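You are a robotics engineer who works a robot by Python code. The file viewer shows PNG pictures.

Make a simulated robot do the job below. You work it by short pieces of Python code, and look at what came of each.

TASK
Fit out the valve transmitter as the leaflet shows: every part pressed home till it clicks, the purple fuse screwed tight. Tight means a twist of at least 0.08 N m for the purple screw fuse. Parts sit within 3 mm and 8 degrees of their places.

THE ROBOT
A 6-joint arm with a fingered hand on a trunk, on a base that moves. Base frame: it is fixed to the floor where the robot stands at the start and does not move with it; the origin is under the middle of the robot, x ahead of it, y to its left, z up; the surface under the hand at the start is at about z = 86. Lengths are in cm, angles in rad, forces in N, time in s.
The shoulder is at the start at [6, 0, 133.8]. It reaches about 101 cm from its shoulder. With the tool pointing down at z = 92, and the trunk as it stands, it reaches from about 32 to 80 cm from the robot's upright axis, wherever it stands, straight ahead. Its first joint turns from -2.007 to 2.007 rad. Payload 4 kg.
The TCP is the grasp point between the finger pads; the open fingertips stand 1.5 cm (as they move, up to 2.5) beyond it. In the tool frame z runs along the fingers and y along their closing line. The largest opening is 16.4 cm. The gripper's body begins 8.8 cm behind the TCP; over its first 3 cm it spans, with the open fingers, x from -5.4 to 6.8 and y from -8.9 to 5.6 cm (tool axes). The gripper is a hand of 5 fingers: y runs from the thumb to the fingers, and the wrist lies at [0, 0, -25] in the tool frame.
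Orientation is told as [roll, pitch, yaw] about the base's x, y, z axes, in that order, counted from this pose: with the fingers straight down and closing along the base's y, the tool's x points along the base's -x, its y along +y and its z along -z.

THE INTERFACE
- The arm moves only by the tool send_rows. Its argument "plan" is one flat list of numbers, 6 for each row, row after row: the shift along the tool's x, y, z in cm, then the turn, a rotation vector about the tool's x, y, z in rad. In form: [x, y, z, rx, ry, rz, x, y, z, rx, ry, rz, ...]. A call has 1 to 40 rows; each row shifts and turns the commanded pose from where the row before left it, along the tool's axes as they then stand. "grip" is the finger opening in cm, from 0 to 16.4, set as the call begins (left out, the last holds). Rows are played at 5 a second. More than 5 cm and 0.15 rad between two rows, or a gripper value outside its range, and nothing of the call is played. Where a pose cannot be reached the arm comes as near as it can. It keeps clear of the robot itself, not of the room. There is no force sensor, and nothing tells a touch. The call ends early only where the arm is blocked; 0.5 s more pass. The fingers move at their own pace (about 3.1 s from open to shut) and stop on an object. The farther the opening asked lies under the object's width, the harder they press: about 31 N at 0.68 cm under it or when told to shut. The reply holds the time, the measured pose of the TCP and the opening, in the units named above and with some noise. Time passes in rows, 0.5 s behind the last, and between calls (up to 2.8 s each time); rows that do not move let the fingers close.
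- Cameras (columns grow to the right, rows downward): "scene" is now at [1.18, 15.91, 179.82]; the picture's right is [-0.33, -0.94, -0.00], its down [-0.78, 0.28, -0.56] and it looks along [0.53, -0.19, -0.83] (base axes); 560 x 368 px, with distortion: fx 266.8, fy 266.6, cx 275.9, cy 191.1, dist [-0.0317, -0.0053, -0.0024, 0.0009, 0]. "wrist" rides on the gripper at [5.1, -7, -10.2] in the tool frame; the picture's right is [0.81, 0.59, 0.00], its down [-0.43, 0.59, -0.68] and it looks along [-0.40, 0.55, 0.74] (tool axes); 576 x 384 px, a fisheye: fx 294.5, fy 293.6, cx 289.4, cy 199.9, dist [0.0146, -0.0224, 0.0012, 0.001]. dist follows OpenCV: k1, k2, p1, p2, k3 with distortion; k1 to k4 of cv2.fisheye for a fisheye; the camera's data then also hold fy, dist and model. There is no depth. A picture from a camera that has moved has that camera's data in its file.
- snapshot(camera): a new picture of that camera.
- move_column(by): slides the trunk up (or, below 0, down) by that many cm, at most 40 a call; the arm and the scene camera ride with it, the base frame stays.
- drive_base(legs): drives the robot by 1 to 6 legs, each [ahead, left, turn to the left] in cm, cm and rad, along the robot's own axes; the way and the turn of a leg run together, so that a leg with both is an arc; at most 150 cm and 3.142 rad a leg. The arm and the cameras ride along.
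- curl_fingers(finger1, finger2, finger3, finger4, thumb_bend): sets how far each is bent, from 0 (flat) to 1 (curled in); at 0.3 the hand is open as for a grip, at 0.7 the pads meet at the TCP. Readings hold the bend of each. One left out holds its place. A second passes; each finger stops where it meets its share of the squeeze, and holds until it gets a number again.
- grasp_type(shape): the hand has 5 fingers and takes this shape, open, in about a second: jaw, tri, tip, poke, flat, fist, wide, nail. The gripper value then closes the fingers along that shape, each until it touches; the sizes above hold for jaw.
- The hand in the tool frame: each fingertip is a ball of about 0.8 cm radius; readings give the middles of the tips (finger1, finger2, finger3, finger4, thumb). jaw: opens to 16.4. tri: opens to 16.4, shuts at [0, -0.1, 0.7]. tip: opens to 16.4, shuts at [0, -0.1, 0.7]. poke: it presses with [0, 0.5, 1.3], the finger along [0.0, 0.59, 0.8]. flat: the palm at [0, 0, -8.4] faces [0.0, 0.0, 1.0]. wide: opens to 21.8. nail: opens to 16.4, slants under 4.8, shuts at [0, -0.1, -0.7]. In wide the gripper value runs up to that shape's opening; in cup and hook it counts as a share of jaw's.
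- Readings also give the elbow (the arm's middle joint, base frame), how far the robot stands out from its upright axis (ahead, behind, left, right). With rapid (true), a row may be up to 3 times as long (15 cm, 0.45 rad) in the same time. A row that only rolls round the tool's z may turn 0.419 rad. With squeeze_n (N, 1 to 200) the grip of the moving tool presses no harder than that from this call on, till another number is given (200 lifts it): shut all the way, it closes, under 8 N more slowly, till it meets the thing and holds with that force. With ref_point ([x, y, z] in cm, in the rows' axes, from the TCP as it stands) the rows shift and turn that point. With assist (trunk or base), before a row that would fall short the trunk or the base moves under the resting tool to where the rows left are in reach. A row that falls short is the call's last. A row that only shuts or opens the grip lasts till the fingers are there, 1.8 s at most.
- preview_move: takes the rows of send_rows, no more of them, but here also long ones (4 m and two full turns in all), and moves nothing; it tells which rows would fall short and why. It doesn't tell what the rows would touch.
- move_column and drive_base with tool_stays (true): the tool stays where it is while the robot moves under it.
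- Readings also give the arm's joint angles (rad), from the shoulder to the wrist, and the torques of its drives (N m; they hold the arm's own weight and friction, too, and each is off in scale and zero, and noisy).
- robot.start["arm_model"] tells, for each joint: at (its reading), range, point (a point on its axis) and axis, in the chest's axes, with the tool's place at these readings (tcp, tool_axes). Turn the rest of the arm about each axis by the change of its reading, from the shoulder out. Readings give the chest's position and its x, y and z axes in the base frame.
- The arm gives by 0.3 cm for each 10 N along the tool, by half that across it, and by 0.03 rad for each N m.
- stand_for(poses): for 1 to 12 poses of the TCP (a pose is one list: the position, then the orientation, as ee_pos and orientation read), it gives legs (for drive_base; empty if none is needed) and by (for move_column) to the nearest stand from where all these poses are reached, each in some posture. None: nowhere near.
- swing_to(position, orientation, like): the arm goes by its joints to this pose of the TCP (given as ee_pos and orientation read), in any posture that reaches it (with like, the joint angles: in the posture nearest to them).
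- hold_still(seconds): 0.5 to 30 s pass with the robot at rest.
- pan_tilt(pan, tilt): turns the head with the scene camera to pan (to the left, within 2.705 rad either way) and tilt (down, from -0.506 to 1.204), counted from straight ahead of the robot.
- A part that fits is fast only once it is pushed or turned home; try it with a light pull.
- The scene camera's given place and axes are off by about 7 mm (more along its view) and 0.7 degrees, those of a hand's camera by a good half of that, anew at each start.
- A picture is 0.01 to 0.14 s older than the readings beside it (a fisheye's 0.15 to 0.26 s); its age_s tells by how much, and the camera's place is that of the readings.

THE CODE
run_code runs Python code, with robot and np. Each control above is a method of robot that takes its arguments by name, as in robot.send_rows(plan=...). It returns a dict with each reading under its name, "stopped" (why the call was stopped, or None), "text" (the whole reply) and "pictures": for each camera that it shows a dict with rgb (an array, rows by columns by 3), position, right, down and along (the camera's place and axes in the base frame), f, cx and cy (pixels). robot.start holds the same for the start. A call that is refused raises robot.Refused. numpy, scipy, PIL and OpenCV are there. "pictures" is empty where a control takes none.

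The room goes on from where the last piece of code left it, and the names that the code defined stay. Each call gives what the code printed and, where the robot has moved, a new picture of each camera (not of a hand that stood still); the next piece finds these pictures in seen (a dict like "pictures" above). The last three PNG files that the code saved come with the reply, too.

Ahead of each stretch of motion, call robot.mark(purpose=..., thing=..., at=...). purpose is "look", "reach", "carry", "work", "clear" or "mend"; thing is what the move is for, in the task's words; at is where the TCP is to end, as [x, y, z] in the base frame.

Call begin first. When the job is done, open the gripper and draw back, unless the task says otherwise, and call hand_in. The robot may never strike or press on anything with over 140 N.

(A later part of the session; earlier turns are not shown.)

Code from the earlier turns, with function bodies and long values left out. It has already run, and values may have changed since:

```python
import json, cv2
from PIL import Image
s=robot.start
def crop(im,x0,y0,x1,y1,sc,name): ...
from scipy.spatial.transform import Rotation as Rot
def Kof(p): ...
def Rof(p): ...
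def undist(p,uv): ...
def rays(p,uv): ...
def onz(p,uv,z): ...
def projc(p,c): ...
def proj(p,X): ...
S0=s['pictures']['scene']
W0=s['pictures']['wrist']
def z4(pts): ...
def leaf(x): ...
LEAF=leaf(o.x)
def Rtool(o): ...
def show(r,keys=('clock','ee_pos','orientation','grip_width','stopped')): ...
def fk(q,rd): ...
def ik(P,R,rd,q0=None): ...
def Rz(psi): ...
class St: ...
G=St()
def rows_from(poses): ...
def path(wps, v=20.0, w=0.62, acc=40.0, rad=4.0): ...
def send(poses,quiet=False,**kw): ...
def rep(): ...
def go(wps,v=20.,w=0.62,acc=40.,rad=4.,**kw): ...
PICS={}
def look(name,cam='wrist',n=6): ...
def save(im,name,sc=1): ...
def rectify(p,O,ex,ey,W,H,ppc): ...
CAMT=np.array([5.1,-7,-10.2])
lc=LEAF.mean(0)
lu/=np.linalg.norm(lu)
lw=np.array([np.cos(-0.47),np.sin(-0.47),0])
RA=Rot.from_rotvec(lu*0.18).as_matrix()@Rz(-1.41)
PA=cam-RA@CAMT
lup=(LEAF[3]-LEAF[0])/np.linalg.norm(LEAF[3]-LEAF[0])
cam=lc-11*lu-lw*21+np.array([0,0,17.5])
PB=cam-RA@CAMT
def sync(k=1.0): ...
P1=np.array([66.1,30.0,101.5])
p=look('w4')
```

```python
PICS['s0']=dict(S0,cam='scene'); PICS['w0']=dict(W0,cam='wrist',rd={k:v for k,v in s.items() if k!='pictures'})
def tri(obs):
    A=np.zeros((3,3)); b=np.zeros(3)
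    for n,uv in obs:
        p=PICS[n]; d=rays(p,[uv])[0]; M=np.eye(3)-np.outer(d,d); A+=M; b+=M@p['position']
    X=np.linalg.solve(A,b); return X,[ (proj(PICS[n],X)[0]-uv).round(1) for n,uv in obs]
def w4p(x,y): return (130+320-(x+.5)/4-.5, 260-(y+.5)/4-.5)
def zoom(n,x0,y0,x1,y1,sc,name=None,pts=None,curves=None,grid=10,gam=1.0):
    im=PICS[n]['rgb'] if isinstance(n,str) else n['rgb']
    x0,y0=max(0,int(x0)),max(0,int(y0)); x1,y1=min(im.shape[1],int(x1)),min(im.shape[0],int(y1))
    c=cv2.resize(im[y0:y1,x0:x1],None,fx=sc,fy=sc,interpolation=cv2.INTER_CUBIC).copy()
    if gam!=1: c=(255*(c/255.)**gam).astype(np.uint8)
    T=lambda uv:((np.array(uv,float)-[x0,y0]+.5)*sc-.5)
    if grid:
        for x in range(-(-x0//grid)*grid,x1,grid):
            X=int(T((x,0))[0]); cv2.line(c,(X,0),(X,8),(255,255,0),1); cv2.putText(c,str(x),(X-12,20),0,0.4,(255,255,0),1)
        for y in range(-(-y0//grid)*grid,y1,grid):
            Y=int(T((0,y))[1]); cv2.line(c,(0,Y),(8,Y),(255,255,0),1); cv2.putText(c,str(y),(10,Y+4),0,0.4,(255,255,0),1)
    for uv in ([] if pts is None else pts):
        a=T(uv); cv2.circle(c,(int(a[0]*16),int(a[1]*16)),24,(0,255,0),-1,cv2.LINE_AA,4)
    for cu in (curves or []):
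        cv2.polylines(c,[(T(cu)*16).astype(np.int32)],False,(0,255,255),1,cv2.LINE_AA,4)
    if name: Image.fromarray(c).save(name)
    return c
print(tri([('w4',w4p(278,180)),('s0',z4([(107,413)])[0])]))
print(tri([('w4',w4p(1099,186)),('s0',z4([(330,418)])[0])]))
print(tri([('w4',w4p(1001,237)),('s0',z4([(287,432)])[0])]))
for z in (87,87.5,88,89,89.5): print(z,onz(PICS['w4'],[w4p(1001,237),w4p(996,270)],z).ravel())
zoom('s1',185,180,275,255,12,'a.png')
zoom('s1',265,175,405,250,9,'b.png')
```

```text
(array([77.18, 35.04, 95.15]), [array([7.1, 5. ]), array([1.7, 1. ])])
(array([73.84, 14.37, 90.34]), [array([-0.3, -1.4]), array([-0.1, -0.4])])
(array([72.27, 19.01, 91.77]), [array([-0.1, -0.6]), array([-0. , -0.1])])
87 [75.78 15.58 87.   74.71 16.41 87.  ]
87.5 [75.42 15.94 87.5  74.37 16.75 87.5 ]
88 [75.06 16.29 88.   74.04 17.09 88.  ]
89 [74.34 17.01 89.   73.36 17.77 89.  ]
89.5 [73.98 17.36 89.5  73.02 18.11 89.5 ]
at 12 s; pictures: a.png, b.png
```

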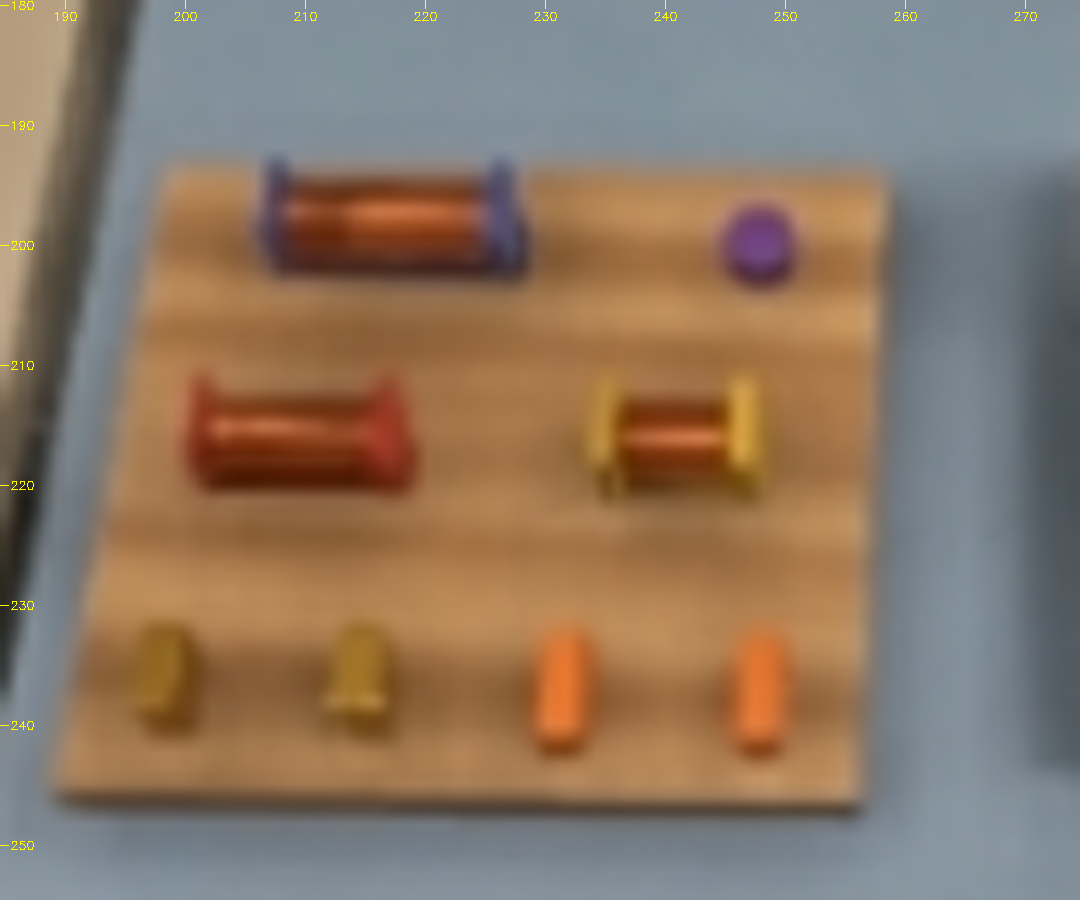

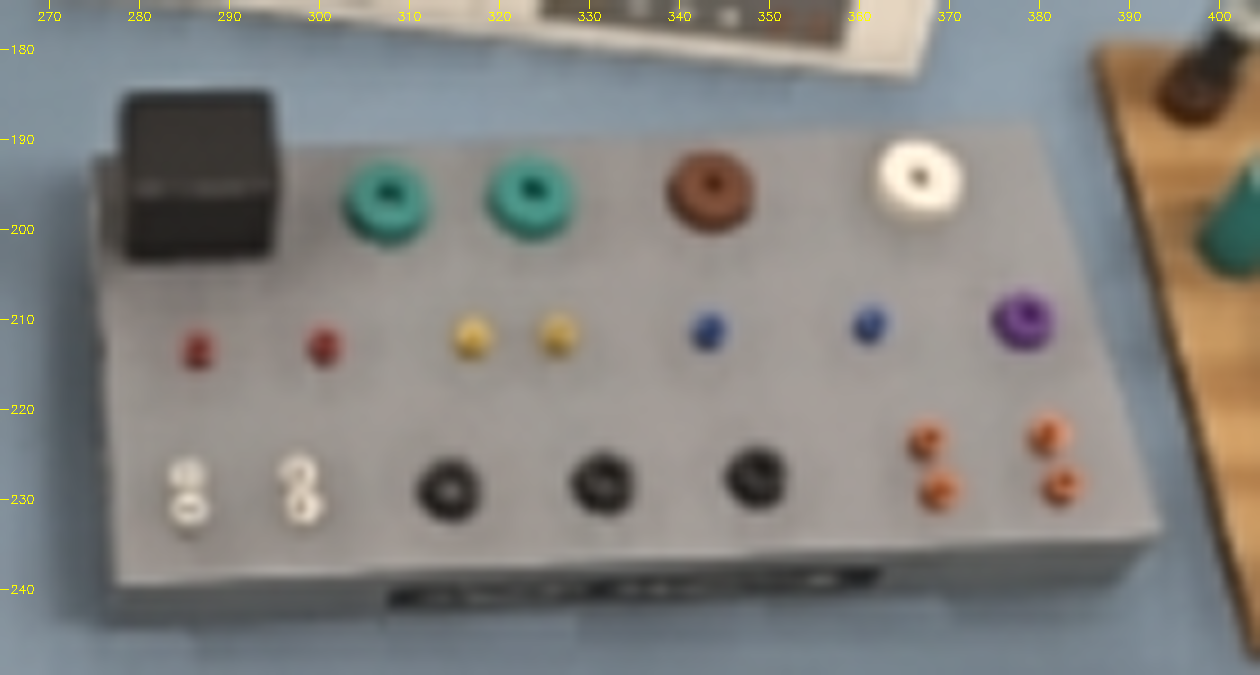

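```python
zoom('w0',145,160,330,345,6,'a.png')
zoom('w1',185,165,400,345,6,'b.png')
zoom('s0',228,155,350,222,10,'c.png')
```

```text
at 12 s; pictures: a.png, b.png, c.png
```

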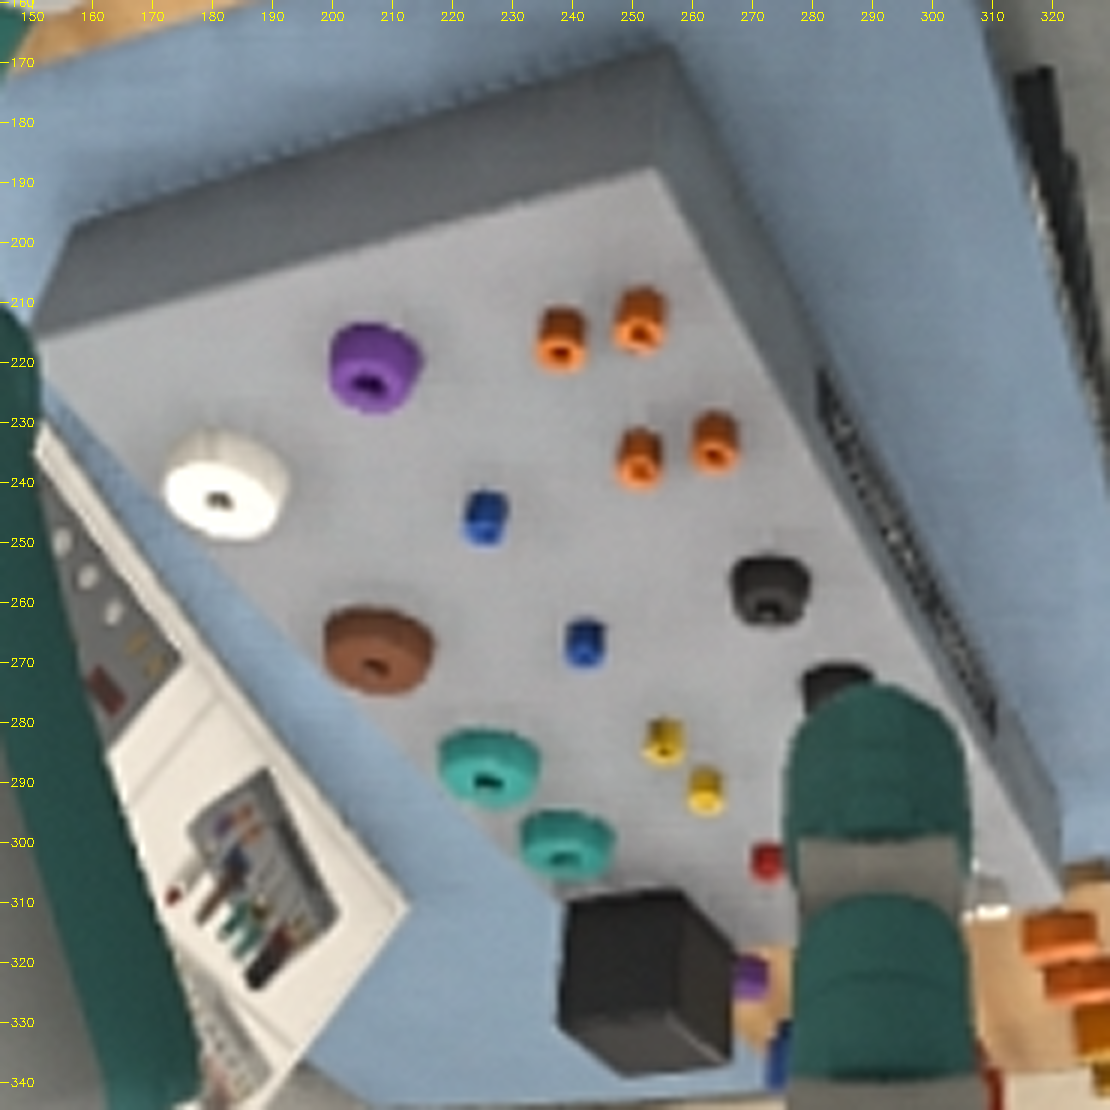

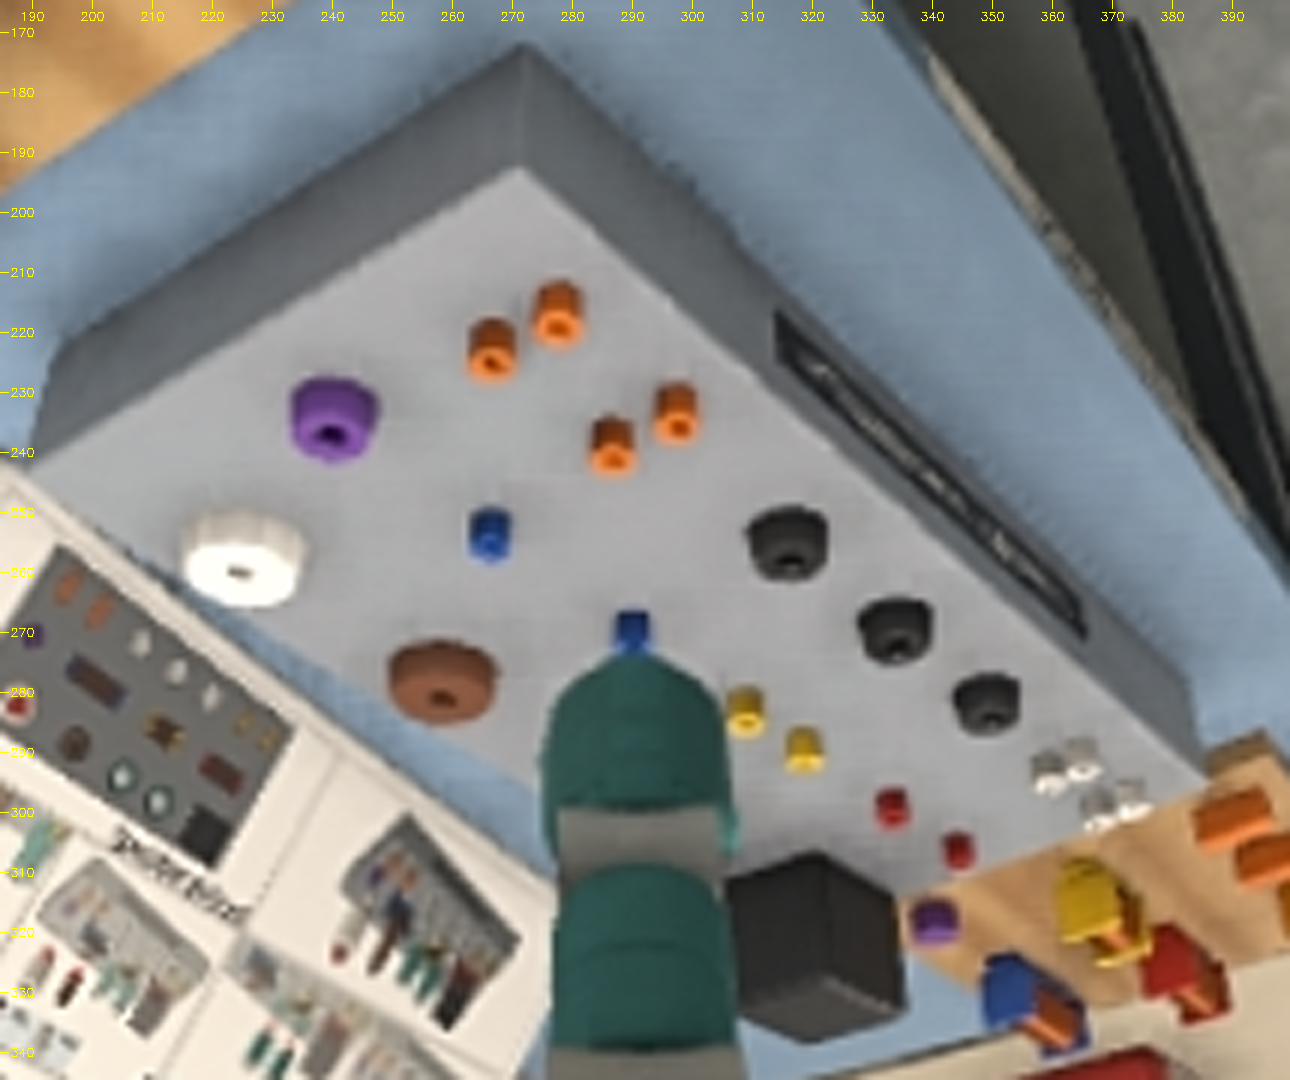

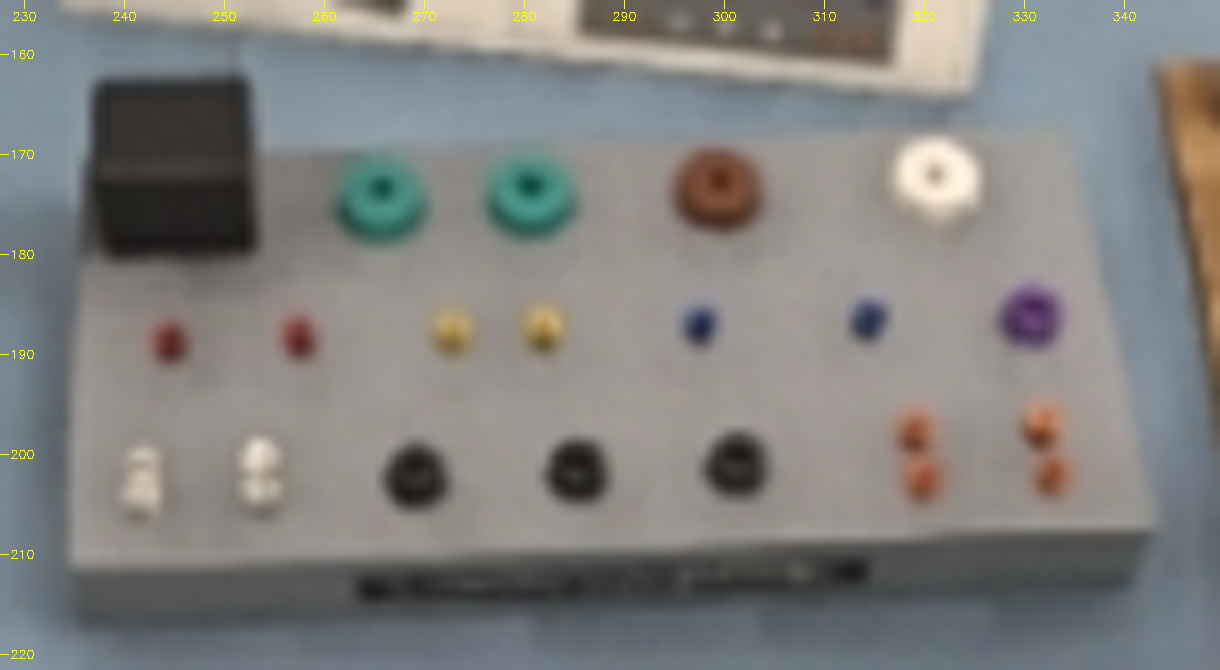

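```python
def zp(x0,y0,sc): return lambda x,y:(x0+(x+.5)/sc-.5,y0+(y+.5)/sc-.5)
OBS={}
def add(n,f,d):
    for k,v in d.items(): OBS.setdefault(k,{})[n]=f(*v)
add('w0',zp(145,160,6),dict(pur=(369,384),wh=(219,499),br=(376,665),t2=(488,781),t1=(564,857),o2b=(561,353),o2f=(640,333),o1b=(640,469),o1f=(714,454),k3=(769,607),y2=(663,748),cFR=(656,168),cFRb=(668,44),cBR=(38,344),cFL=(1062,897),trFL=(733,1059),trBL=(626,1077),trBR=(558,1028)))
add('w1',zp(185,165,6),dict(pur=(331,433),wh=(240,572),br=(442,698),o2b=(491,362),o2f=(558,328),o1b=(613,459),o1f=(679,427),k3=(790,559),k2=(898,646),k1=(990,718),y2=(746,719),cFR=(520,167),cFRb=(525,43),cBR=(31,466),cFL=(1205,780),trFL=(906,1009),trBL=(813,1042),fuse=(934,934)))
add('s0',zp(228,155,10),dict(wh=(936,174),br=(718,181),t2=(531,186),t1=(381,188),pur=(1031,312),cFR=(1157,526),cFRb=(1132,586),cFL=(70,568),cBR=(1066,130),trBL=(95,82),trBR=(249,77)))
add('s1',zp(265,175,9),dict(wh=(920,177),br=(713,184),t2=(534,189),t1=(390,192),pur=(1027,313),cFR=(1162,531),cFRb=(1112,583),cFL=(116,584),cBR=(1030,122),trBL=(122,93),trBR=(273,91)))
add('s1',zp(185,180,12),dict(tBL=(165,167),tBR=(890,176),tFR=(862,802),tFL=(52,792),fuse=(760,238)))
add('s0',lambda x,y:tuple(z4([(x,y)])[0]),dict(tBL=(107,413),tBR=(330,418),tFR=(305,597),tFL=(57,593),fuse=(287,432)))
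add('w4',w4p,dict(tBL=(278,180),tBR=(1099,186),fuse=(1001,237)))
# leaflet features by matching rectified views
def leafview(n):
    return cv2.cvtColor(rectify(PICS[n],LEAF[3],lu,-lup,42,30,14),cv2.COLOR_RGB2GRAY)
LV={n:leafview(n) for n in ('w1','w2','w3','s1','s0')}
def l2uv(n,xy): return tuple(proj(PICS[n],LEAF[3]+lu*(xy[0]+.5)/14-lup*(xy[1]+.5)/14)[0])
def match(a,b,blur=0,hw=22,sr=30,thr=0.9):
    A=LV[a] if not blur else cv2.GaussianBlur(LV[a],(0,0),blur); B=LV[b]; out=[]
    cs=cv2.goodFeaturesToTrack(cv2.GaussianBlur(LV[a],(0,0),1.5),150,0.05,20).reshape(-1,2).astype(int)
    Bp=cv2.copyMakeBorder(B,60,60,60,60,0)
    for x,y in cs:
        if x<hw or y<hw or x>A.shape[1]-hw-1 or y>A.shape[0]-hw-1: continue
        m=cv2.matchTemplate(Bp[y+60-hw-sr:y+60+hw+sr+1,x+60-hw-sr:x+60+hw+sr+1],A[y-hw:y+hw+1,x-hw:x+hw+1],cv2.TM_CCOEFF_NORMED)
        _,mx,_,(i,j)=cv2.minMaxLoc(m)
        if mx<thr or i in(0,2*sr) or j in(0,2*sr): continue
        dx=.5*(m[j,i-1]-m[j,i+1])/(m[j,i-1]-2*m[j,i]+m[j,i+1]); dy=.5*(m[j-1,i]-m[j+1,i])/(m[j-1,i]-2*m[j,i]+m[j+1,i])
        out.append(((x,y),(x+i-sr+dx,y+j-sr+dy)))
    return out
for a,b,bl in [('w2','w3',0),('w2','w1',1.5),('w3','w1',1.5),('w2','s1',3),('w3','s1',3),('w2','s0',3),('w3','s0',3)]:
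    m=match(a,b,bl,thr=0.9); print(a,b,len(m),np.median([np.subtract(q,p_) for p_,q in m],0) if m else '')
    for p_,q in m:
        k='L%s_%d_%d'%(a,p_[0],p_[1]); OBS.setdefault(k,{})[a]=l2uv(a,p_); OBS[k][b]=l2uv(b,q)
```

```text
w2 w3 21 [ 7.28 -0.12]
w2 w1 46 [ 6.9  -1.72]
w3 w1 51 [7.98 0.25]
w2 s1 48 [-24.93   8.96]
w3 s1 28 [-27.96   8.65]
w2 s0 31 [-27.56  11.67]
w3 s0 4 [-0.2  16.65]
at 12 s; pictures: none, as the robot has not moved
```

```python
from scipy.sparse import lil_matrix
for n,p in PICS.items():
    if 'raw' not in p: p['raw']=(np.array(p['position'],float),Rof(p))
CAL={'wrist':np.zeros(6),'scene':np.zeros(6)}
def setpose(p,c,e=np.zeros(6)):
    o,R=p['raw']; R2=Rot.from_rotvec(e[3:]).as_matrix()@R@Rot.from_rotvec(c[3:]).as_matrix()
    p['position']=o+R@c[:3]+e[:3]; p['right'],p['down'],p['along']=R2.T
def BA(OBS,verbose=True,sp=0.04,sr=0.0012):
    keys=[k for k in OBS if len(OBS[k])>=2]; names=sorted({n for k in keys for n in OBS[k]})
    X0=np.array([tri(list(OBS[k].items()))[0] for k in keys])
    isL=np.array([k.startswith('L') for k in keys]); ln=np.cross(lu,lup)
    for i in np.where(isL)[0]: X0[i]-=ln*((X0[i]-lc)@ln)
    idx={n:[i for i,k in enumerate(keys) if n in OBS[k]] for n in names}
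    uv={n:np.array([OBS[keys[i]][n] for i in idx[n]]) for n in names}
    N=len(names); b=15+6*N
    def f(x):
        X=x[b:].reshape(-1,3); out=[]
        for j,n in enumerate(names):
            p=PICS[n]; setpose(p,x[0:6] if p['cam']=='wrist' else x[6:12],x[15+6*j:21+6*j])
            out.append(((proj(p,X[idx[n]])-uv[n])/0.35).ravel())
        D=X[isL]-lc
        out.append((D@ln-x[12]-x[13]*(D@lu)-x[14]*(D@lup))/0.02)
        out.append(x[:12]/np.array([.3,.3,.3,.005,.005,.005,.5,.5,.9,.009,.009,.009]))
        out.append((x[15:b].reshape(-1,6)/np.array([sp]*3+[sr]*3)).ravel())
        return np.concatenate(out)
    x0=np.r_[CAL['wrist'],CAL['scene'],np.zeros(3+6*N),X0.ravel()]
    S=lil_matrix((len(f(x0)),len(x0)),dtype=int); r0=0
    for j,n in enumerate(names):
        for i in idx[n]:
            S[r0:r0+2,:12]=1; S[r0:r0+2,15+6*j:21+6*j]=1; S[r0:r0+2,b+3*i:b+3*i+3]=1; r0+=2
    for i in np.where(isL)[0]: S[r0,12:15]=1; S[r0,b+3*i:b+3*i+3]=1; r0+=1
    for i in list(range(12))+list(range(15,b)): S[r0,i]=1; r0+=1
    from scipy.optimize._numdiff import approx_derivative,group_columns
    gr=group_columns(S)
    x=x0
    for it in range(25):
        r_=f(x); J=approx_derivative(f,x,method='2-point',abs_step=1e-6,sparsity=(S,gr)).toarray()
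        wt=1/(1+(r_/(2.5 if it>3 else 20))**2); wt[-(12+6*N):]=1
        H=J.T@(J*wt[:,None])+1e-6*np.eye(len(x)); x=x-np.linalg.solve(H,J.T@(wt*r_))
    f(x); C=np.sqrt(np.diag(np.linalg.inv(H)))
    CAL['wrist']=x[:6].copy(); CAL['scene']=x[6:12].copy(); X=x[b:].reshape(-1,3)
    for n,p in PICS.items():
        if n not in names and 'raw' in p: setpose(p,CAL[p['cam']])
    if verbose:
        print('wrist',x[:3],x[3:6]*1000,'+-',C[:3],C[3:6]*1000); print('scene',x[6:9],x[9:12]*1000,'+-',C[6:9],C[9:12]*1000)
        for j,n in enumerate(names):
            e=np.linalg.norm(proj(PICS[n],X[idx[n]])-uv[n],axis=1); print(n,len(e),'med %.2f'%np.median(e),x[15+6*j:18+6*j],x[18+6*j:21+6*j]*1000,[keys[idx[n][i]] for i in np.where(e>1.2)[0]][:8])
    return {k:X[i] for i,k in enumerate(keys)},{k:C[b+3*i:b+3*i+3] for i,k in enumerate(keys)}
PT,SD=BA(OBS)
for k in PT:
    if not k.startswith('L'): print(k,PT[k],SD[k])
```

```text
wrist [0.06 0.14 0.54] [-10.25   3.12   2.32] +- [0.12 0.22 0.19] [1.35 2.1  1.69]
scene [-0.16 -0.23 -0.34] [ 4.93 18.22  6.11] +- [0.34 0.35 0.28] [3.17 2.87 1.91]
s0 51 med 0.15 [-0.  0.  0.] [-0.05  0.05 -0.24] ['Lw2_545_86', 'Lw3_256_49', 'Lw3_279_49', 'Lw3_429_294']
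s1 92 med 0.13 [ 0.  0. -0.] [-0.17 -0.06 -0.02] []
w0 18 med 0.23 [0.01 0.02 0.01] [-0.03  0.33  0.44] []
w1 113 med 0.12 [-0.01 -0.02  0.02] [ 0.19 -0.87  1.15] []
w2 58 med 0.07 [ 0.04  0.01 -0.05] [ 0.58 -0.23 -0.48] []
w3 81 med 0.05 [-0.01 -0.02  0.03] [-0.33 -0.36 -0.84] []
w4 3 med 0.08 [-0.01  0.   -0.01] [ 0.21  0.38 -0.18] []
pur [ 51.41 -27.18  93.24] [0.12 0.12 0.3 ]
wh [ 58.85 -26.47  93.37] [0.13 0.11 0.3 ]
br [ 61.56 -17.82  93.35] [0.13 0.13 0.3 ]
t2 [ 63.9  -10.43  93.39] [0.14 0.14 0.3 ]
t1 [65.84 -4.56 93.37] [0.15 0.15 0.31]
o2b [ 46.24 -25.18  93.41] [0.33 0.25 0.46]
o2f [ 44.25 -24.42  93.29] [0.3  0.25 0.46]
o1b [ 47.93 -20.25  93.17] [0.37 0.32 0.48]
o1f [ 46.04 -19.37  92.93] [0.35 0.33 0.49]
k3 [ 49.01 -13.17  93.21] [0.42 0.43 0.51]
y2 [57.61 -8.2  92.9 ] [0.61 0.57 0.56]
cFR [ 41.15 -27.58  92.06] [0.11 0.13 0.3 ]
cFRb [ 41.28 -27.59  87.02] [0.12 0.13 0.31]
cBR [ 59.86 -33.26  91.91] [0.14 0.1  0.3 ]
cFL [53.91 12.26 91.69] [0.15 0.18 0.31]
trFL [66.23  6.31 98.03] [0.89 0.95 0.56]
trBL [71.42  5.61 98.06] [0.15 0.16 0.3 ]
trBR [69.54 -0.35 98.22] [0.15 0.16 0.3 ]
fuse [74.9  17.03 89.02] [0.14 0.15 0.3 ]
tBL [85.22 35.05 87.75] [0.52 0.16 0.56]
tBR [76.54 12.04 87.78] [0.17 0.19 0.33]
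tFR [55.43 19.84 87.78] [0.46 0.19 0.95]
tFL [64.24 42.88 87.53] [0.63 0.32 1.09]
at 12 s; pictures: none, as the robot has not moved
```

```python
_look=look
def look(name,cam='wrist',n=6):
    p=_look(name,cam,n); p['raw']=(np.array(p['position'],float),Rof(p)); setpose(p,CAL[cam]); return p
sync()
P1=np.array([74.6,17.3,95.5])
robot.mark(purpose='reach',thing='purple fuse',at=[74.6,17.3,89.8])
r=go([(P1,Rz(-0.65))],grip=6.0)
print(r['text'])
p=look('w5'); save(p['rgb'],'a.png',2)
```

```text
t 14.5 ee [74.59, 17.09, 95.41] [-0.003, 0.005, -0.647] err [-0.01 -0.21 -0.09] [1. 6. 3.] grip 6.28 q [-0.506, 0.942, 0.0, 1.583, 0.002, 0.62, -0.759]
clock: 14.5
ee_pos: [74.59, 17.09, 95.41]
orientation: [-0.003, 0.005, -0.647]
grip_width: 6.28
shape: jaw
bend: [0.55, 0.55, 0.55, 0.55, 0.54]
fingertips: [[3.71, -1.19, 0.65], [2.32, 3.13, 0.79], [-2.28, 3.04, 0.66], [-3.65, -1.12, 0.75], [-0.04, -4.23, 0.73]]
joint angles: [-0.506, 0.942, 0.0, 1.583, 0.002, 0.62, -0.759]
joint torques: [-1.83, -24.24, -0.39, -6.61, -0.01, -0.23, -0.31]
elbow: [48.25, 12.9, 151.36]
joints allow a turn about the tool's z of: [3.665, -2.269]
trunk travel left (down, up): [-86.6, 12.4]
robot x, y, heading: [12.45, 9.57, -0.34]
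stands out: [63.1, 34.4, 35.6, 30.8]
chest position: [12.56, 9.77, 133.73]
chest axes: [[0.9425, -0.3341, -0.0018], [0.3341, 0.9425, -0.002], [0.0024, 0.0013, 1.0]]
head pan, tilt: [0.002, 1.002]
at 14 s; pictures: scene, wrist, a.png
```

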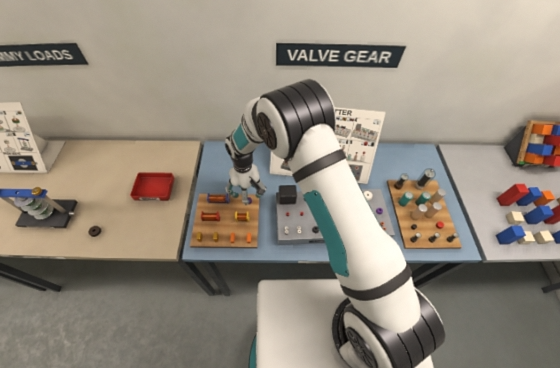

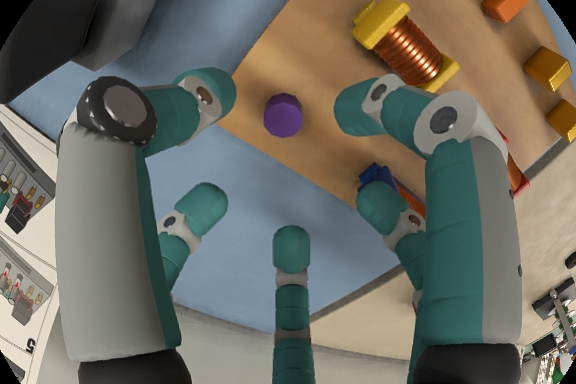

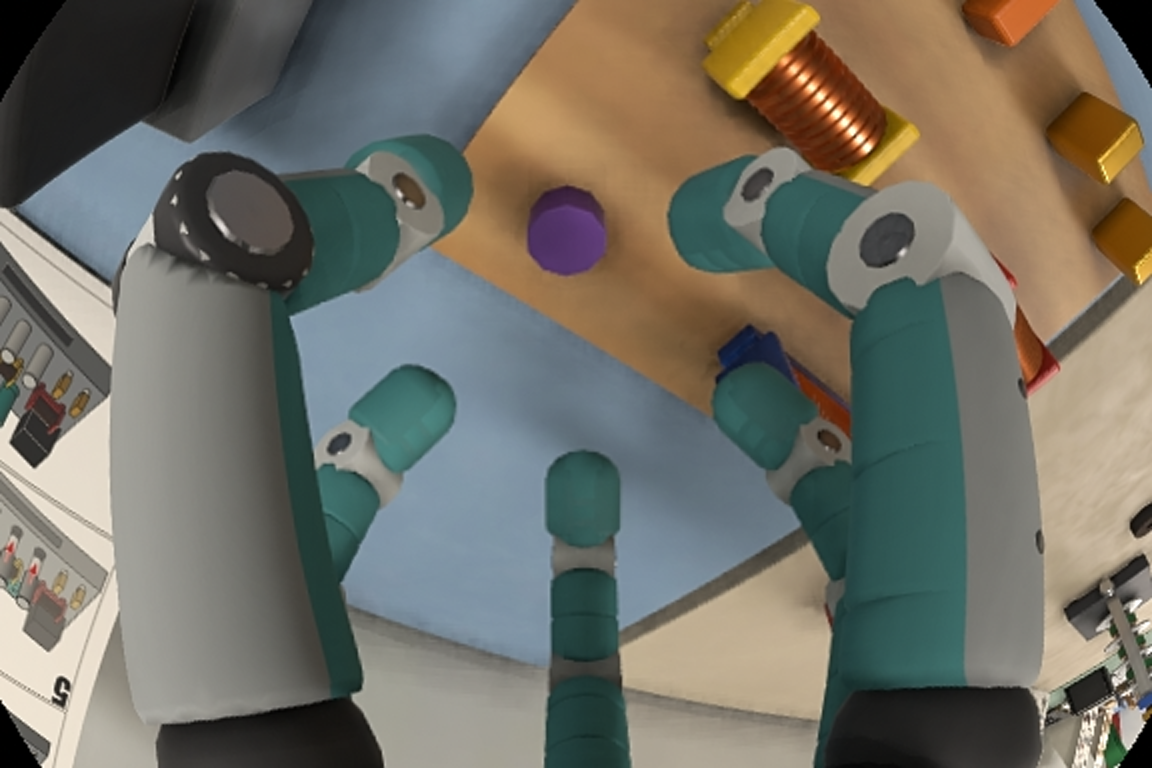

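```python
for n in ['w0','w1','w2','w3','w4','w5']:
    p=PICS[n]; rd=p['rd']; Rt=Rtool(rd['orientation']); o,Rc=p['raw']
    print(n,(Rt.T@(o-rd['ee_pos'])).round(3),(Rot.from_matrix(Rt.T@Rc).as_rotvec()*1000).round(1))
rr=robot.snapshot(camera='wrist'); print({k:v for k,v in rr.items() if k!='pictures'},{k:v for k,v in rr['pictures']['wrist'].items() if k!='rgb'})
print({k:v for k,v in r['pictures']['wrist'].items() if k!='rgb'})
p=PICS['w5']; Rt=Rtool(p['rd']['orientation']); ft=np.array(p['rd']['fingertips'])@Rt.T+p['rd']['ee_pos']
def ball(p,c,r):
    d=c-p['position']; L=np.linalg.norm(d); d=d/L; a=np.cross(d,[0.3,0.1,1]); a/=np.linalg.norm(a); b=np.cross(d,a); t=np.linspace(0,2*np.pi,40)[:,None]
    return proj(p,c-d*r*r/L+r*np.sqrt(1-r*r/L/L)*(a*np.cos(t)+b*np.sin(t)))
zoom('w5',160,50,420,280,4,'a.png',curves=[ball(p,c,0.8) for c in ft])
zoom('w5',335,0,576,150,5,'b.png')
zoom('w4',140,5,420,235,4,'c.png')
```

```text
w0 [  5.17  -7.   -10.21] [-718.4 -234.7  598.2]
w1 [  5.15  -6.87 -10.08] [-713.6 -233.8  599.5]
w2 [  5.11  -7.04 -10.23] [-718.7 -233.   599.1]
w3 [  5.16  -6.92 -10.22] [-717.6 -233.8  600.1]
w4 [  5.08  -6.95 -10.21] [-717.6 -234.2  599.5]
w5 [  5.09  -6.83 -10.07] [-718.8 -233.5  598.2]
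{'stopped': None, 'text': 'taken', 'taken': ''} {'position': array([ 66.47,  14.7 , 105.53]), 'right': array([-0.29,  0.96,  0.  ]), 'down': array([0.71, 0.21, 0.67]), 'along': array([ 0.64,  0.2 , -0.74]), 'f': 294.5, 'cx': 289.4, 'cy': 199.9, 'fy': 293.6, 'dist': array([ 0.01, -0.02,  0.  ,  0.  ]), 'model': 'fisheye', 'age_s': 0.247}
Traceback (most recent call last):
  File "code14", line 6, in <module>
    print({k:v for k,v in r['pictures']['wrist'].items() if k!='rgb'})
                          ~~~~~~~~~~~~~^^^^^^^^^
KeyError: 'wrist'
at 14 s; pictures: none, as the robot has not moved
```

```python
np.set_printoptions(precision=3,suppress=True,linewidth=170)
print(PICS['w5']['raw'][0],PICS['w5']['sd'],rr['pictures']['wrist']['position'],seen['wrist']['position'] if 'wrist' in seen else None)
for _ in range(3):
    q=robot.snapshot(camera='wrist')['pictures']['wrist']; print(q['position'],q['along'],q['age_s'])
p=PICS['w5']; Rt=Rtool(p['rd']['orientation']); ft=np.array(p['rd']['fingertips'])@Rt.T+p['rd']['ee_pos']
def ball(p,c,r):
    d=c-p['position']; L=np.linalg.norm(d); d=d/L; a=np.cross(d,[0.3,0.1,1]); a/=np.linalg.norm(a); b=np.cross(d,a); t=np.linspace(0,2*np.pi,40)[:,None]
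    return proj(p,c-d*r*r/L+r*np.sqrt(1-r*r/L/L)*(a*np.cos(t)+b*np.sin(t)))
zoom('w5',160,50,420,280,4,'a.png',curves=[ball(p,c,0.8) for c in ft])
zoom('w5',335,0,576,150,5,'b.png')
zoom('w4',140,5,420,235,4,'c.png')
```

```text
[ 66.47  14.7  105.53] [0. 0. 0.] [ 66.47  14.7  105.53] [ 66.47  14.7  105.53]
[ 66.47  14.7  105.53] [ 0.643  0.198 -0.74 ] 0.247
[ 66.47  14.7  105.53] [ 0.643  0.198 -0.74 ] 0.247
[ 66.47  14.7  105.53] [ 0.643  0.198 -0.74 ] 0.247
at 14 s; pictures: a.png, b.png, c.png
```

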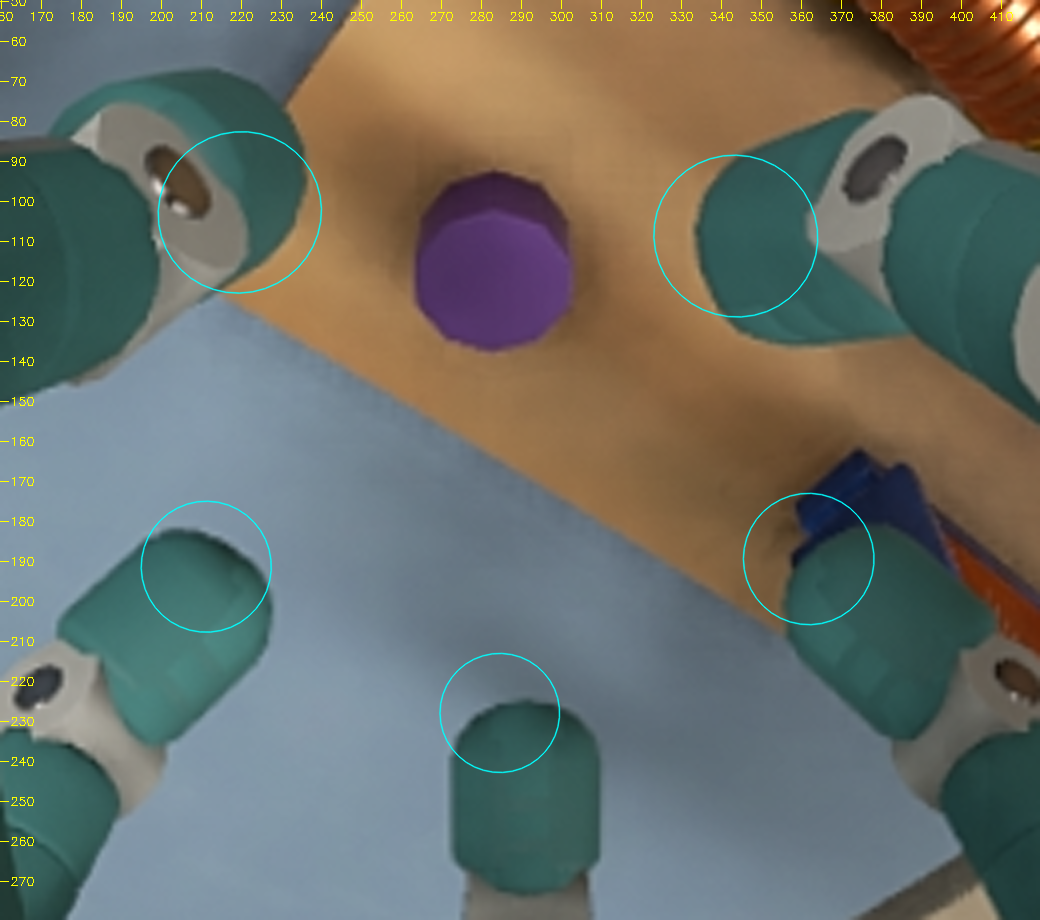

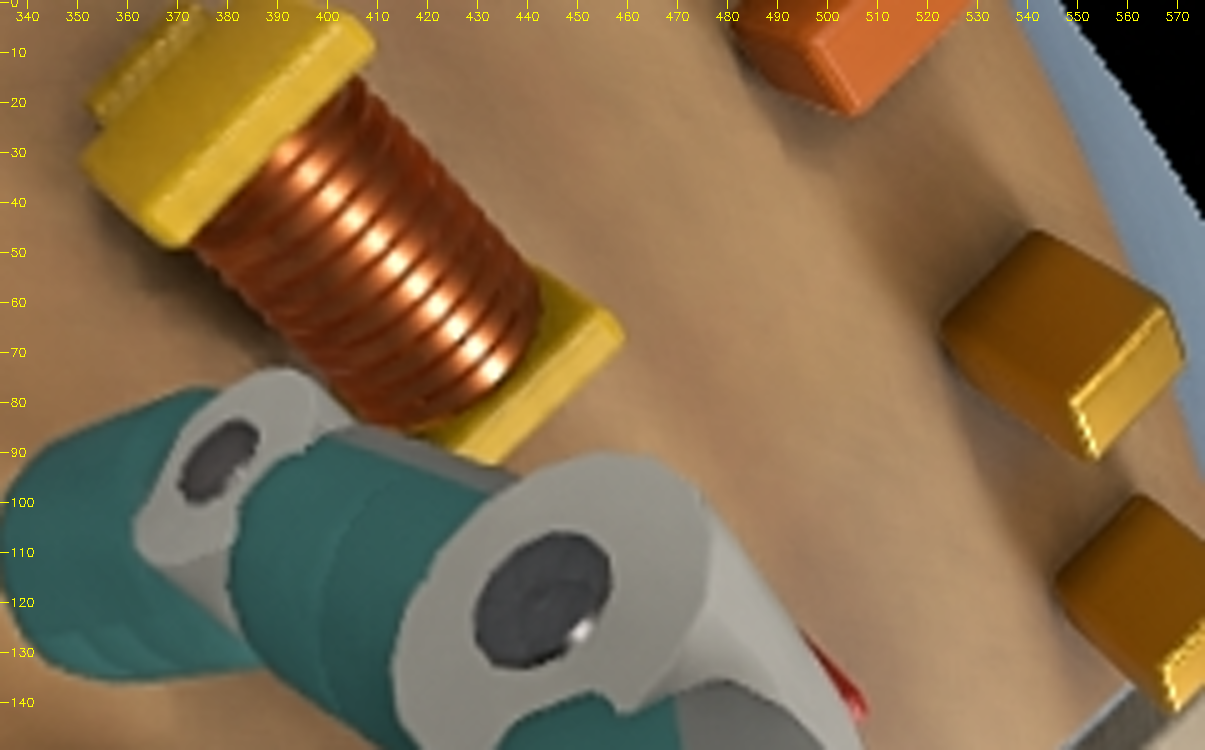

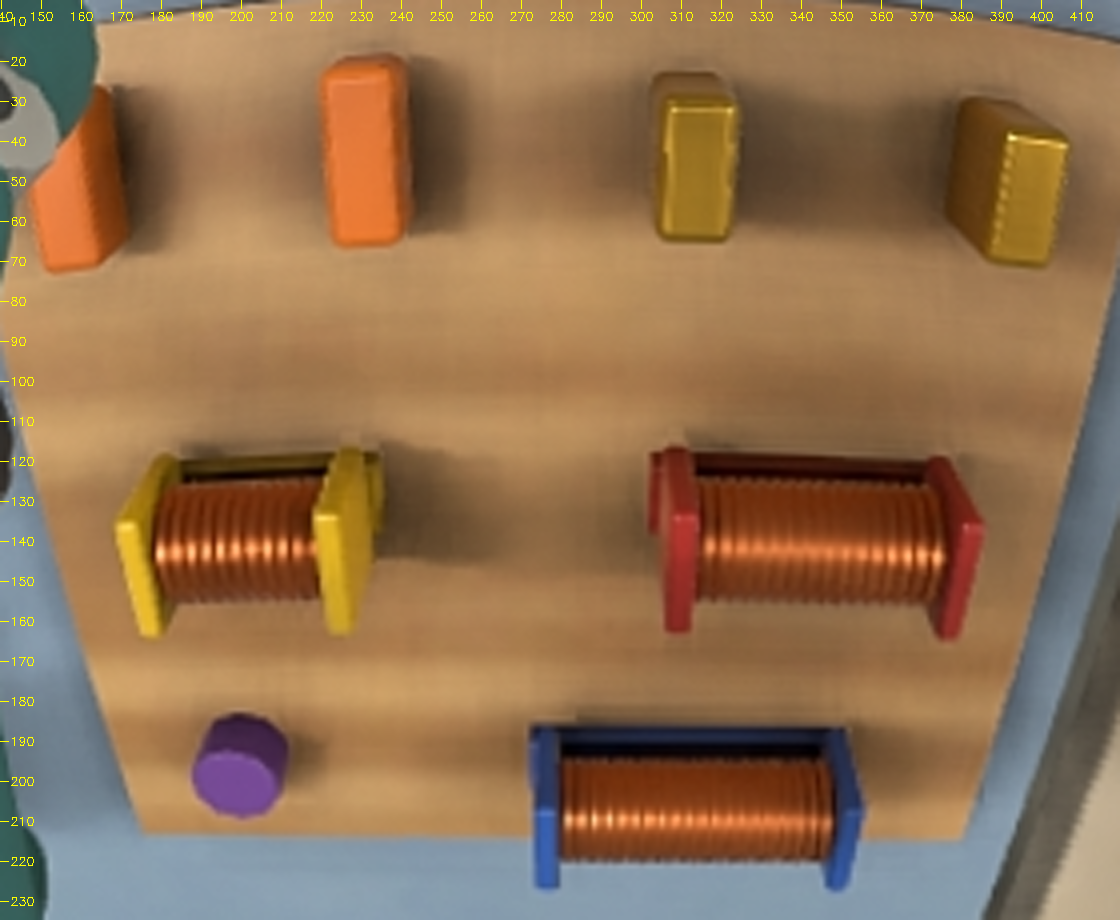

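```python
add('w5',zp(160,50,4),dict(fuse=(494,281)))
add('w4',zp(140,5,4),dict(fuse=(238,783),tBR=(143,833),tBL=(964,841)))
del OBS['fuse']['w1']
OBS={k:v for k,v in OBS.items() if not (k.startswith('Lw3') and 's0' in v)}
# leaflet again, with the better calibration, now also w4, w5
def releaf():
    global LEAF,lc,lu,lup
    L=np.array([v for k,v in PT.items() if k.startswith('L')]); c=np.median(L,0); n=np.linalg.svd(L-L.mean(0))[2][2]
    for _ in range(3):
        d=(L-c)@n; m=np.abs(d-np.median(d))<0.2; c=L[m].mean(0); n=np.linalg.svd(L[m]-c)[2][2]
    LEAF=LEAF-np.outer((LEAF-c)@n,n); lc=LEAF.mean(0); lu=LEAF[1]-LEAF[0]; lu/=np.linalg.norm(lu); lup=LEAF[3]-LEAF[0]; lup-=lu*(lup@lu); lup/=np.linalg.norm(lup)
releaf()
LV={n:leafview(n) for n in ('w0','w1','w2','w3','w4','w5','s1','s0')}
OBS={k:v for k,v in OBS.items() if not k.startswith('L')}
def addleaf(pairs,thr=0.88):
  for a,b,bl in pairs:
    m=match(a,b,bl,sr=14,thr=thr); 
    if not m: print(a,b,0); continue
    md=np.median([np.subtract(q,p_) for p_,q in m],0); m=[(p_,q) for p_,q in m if np.linalg.norm(np.subtract(q,p_)-md)<5]; print(a,b,len(m),md)
    for p_,q in m:
        k='L%s_%d_%d'%(a,p_[0],p_[1]); OBS.setdefault(k,{})[a]=l2uv(a,p_); OBS[k][b]=l2uv(b,q)
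addleaf([('w2','w3',0),('w2','w1',1.5),('w3','w1',1.5),('w2','s1',3),('w3','s1',3),('w2','s0',3),('w3','s0',3),('w3','w4',1),('w2','w4',1.5),('w3','w5',.5),('w3','w0',2)])
PT,SD=BA(OBS,sp=0.012,sr=0.0003)
for k in PT:
    if not k.startswith('L'): print(k,PT[k],SD[k])
```

```text
w2 w3 24 [-0.106 -0.011]
w2 w1 52 [0.241 0.042]
w3 w1 51 [ 0.17  -0.006]
w2 s1 74 [-0.055  0.178]
w3 s1 62 [ 0.004 -0.051]
w2 s0 71 [-0.401  0.061]
w3 s0 62 [-0.648 -0.253]
w3 w4 2 [-0.252  0.751]
w2 w4 42 [0.009 1.036]
w3 w5 2 [-1.166  0.585]
w3 w0 15 [-0.717 -1.448]
wrist [0.133 0.071 0.565] [-10.582   3.348   1.529] +- [0.056 0.164 0.132] [0.513 0.76  0.56 ]
scene [-0.7   -0.197 -0.42 ] [ 4.611 22.449  5.613] +- [0.254 0.277 0.198] [2.351 2.102 0.984]
s0 149 med 0.10 [-0.002 -0.001  0.   ] [-0.075  0.115 -0.137] []
s1 152 med 0.11 [ 0.002  0.002 -0.   ] [ 0.06  -0.115  0.116] []
w0 33 med 0.26 [-0.     0.004 -0.007] [-0.206  0.458  0.054] []
w1 118 med 0.10 [-0.001 -0.003  0.011] [ 0.169 -0.548  0.173] []
w2 74 med 0.10 [ 0.011  0.006 -0.019] [ 0.318  0.029 -0.042] []
w3 86 med 0.06 [-0.009 -0.008  0.017] [-0.328 -0.053 -0.232] []
w4 47 med 0.08 [-0.001  0.002 -0.004] [0.055 0.111 0.069] []
w5 3 med 0.08 [ 0.001 -0.001  0.002] [-0.025 -0.033 -0.023] []
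pur [ 51.381 -27.13   93.136] [0.091 0.074 0.225]
wh [ 58.836 -26.422  93.273] [0.103 0.073 0.224]
br [ 61.561 -17.753  93.24 ] [0.102 0.082 0.224]
t2 [ 63.909 -10.341  93.258] [0.106 0.094 0.231]
t1 [65.852 -4.457 93.242] [0.11  0.098 0.233]
o2b [ 46.224 -25.117  93.282] [0.307 0.218 0.41 ]
o2f [ 44.229 -24.361  93.16 ] [0.281 0.222 0.408]
o1b [ 47.9   -20.193  93.061] [0.349 0.289 0.434]
o1f [ 46.004 -19.316  92.824] [0.324 0.297 0.434]
k3 [ 48.949 -13.144  93.134] [0.393 0.402 0.459]
y2 [57.522 -8.192 92.848] [0.572 0.532 0.51 ]
cFR [ 41.102 -27.539  91.961] [0.072 0.078 0.229]
cFRb [ 41.23  -27.561  86.934] [0.077 0.079 0.237]
cBR [ 59.816 -33.226  91.821] [0.12  0.067 0.227]
cFL [53.917 12.405 91.557] [0.094 0.111 0.23 ]
trFL [66.037  6.214 98.027] [0.824 0.876 0.502]
trBL [71.45   5.738 97.938] [0.111 0.099 0.228]
trBR [69.574 -0.23  98.101] [0.113 0.099 0.232]
fuse [74.92  17.119 88.995] [0.045 0.058 0.244]
tBL [84.951 35.18  88.045] [0.452 0.069 0.484]
tBR [76.699 12.118 87.609] [0.13  0.135 0.275]
tFR [55.506 19.98  87.506] [0.435 0.118 0.917]
tFL [64.437 43.082 87.077] [0.59  0.254 1.041]
at 14 s; pictures: none, as the robot has not moved
```

```python
O2={k:{n:u for n,u in v.items() if n not in('w0','s0')} for k,v in OBS.items()}
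PT,SD=BA(O2,sp=0.012,sr=0.0003)
for k in PT:
    if not k.startswith('L'): print(k,PT[k],SD[k])
zoom('w5',150,170,440,384,4,'a.png')
zoom('w4',70,0,510,140,3,'b.png')
zoom('w5',70,60,510,170,3,'c.png')
```

```text
wrist [0.14  0.093 0.56 ] [-10.995   2.639   1.345] +- [0.068 0.182 0.141] [0.554 0.824 0.588]
scene [-0.524 -0.048 -0.435] [ 6.267 20.835  5.036] +- [0.332 0.354 0.224] [3.227 2.937 1.31 ]
s1 147 med 0.12 [0. 0. 0.] [-0.018 -0.001 -0.017] []
w1 111 med 0.09 [-0.     0.001  0.007] [ 0.047 -0.215  0.191] []
w2 74 med 0.08 [ 0.01   0.004 -0.015] [ 0.228  0.006 -0.031] []
w3 86 med 0.04 [-0.01  -0.008  0.017] [-0.318 -0.046 -0.218] []
w4 47 med 0.08 [-0.     0.004 -0.009] [0.261 0.15  0.088] []
w5 3 med 0.08 [-0.001 -0.001 -0.   ] [ 0.002  0.011 -0.042] []
pur [ 51.355 -27.15   93.207] [0.126 0.091 0.251]
wh [ 58.809 -26.418  93.31 ] [0.142 0.091 0.251]
br [ 61.553 -17.777  93.307] [0.14  0.101 0.251]
cFR [ 41.118 -27.531  92.061] [0.106 0.095 0.256]
cFRb [ 41.278 -27.501  86.968] [0.108 0.096 0.266]
cBR [ 59.998 -33.274  91.718] [0.165 0.085 0.257]
cFL [53.963 12.392 91.49 ] [0.127 0.139 0.259]
trBL [71.447  5.75  97.85 ] [0.152 0.124 0.255]
fuse [74.926 17.117 89.038] [0.046 0.07  0.267]
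tBL [84.857 35.163 88.17 ] [0.52  0.075 0.536]
tBR [76.753 12.067 87.605] [0.181 0.198 0.333]
at 14 s; pictures: a.png, b.png, c.png
```

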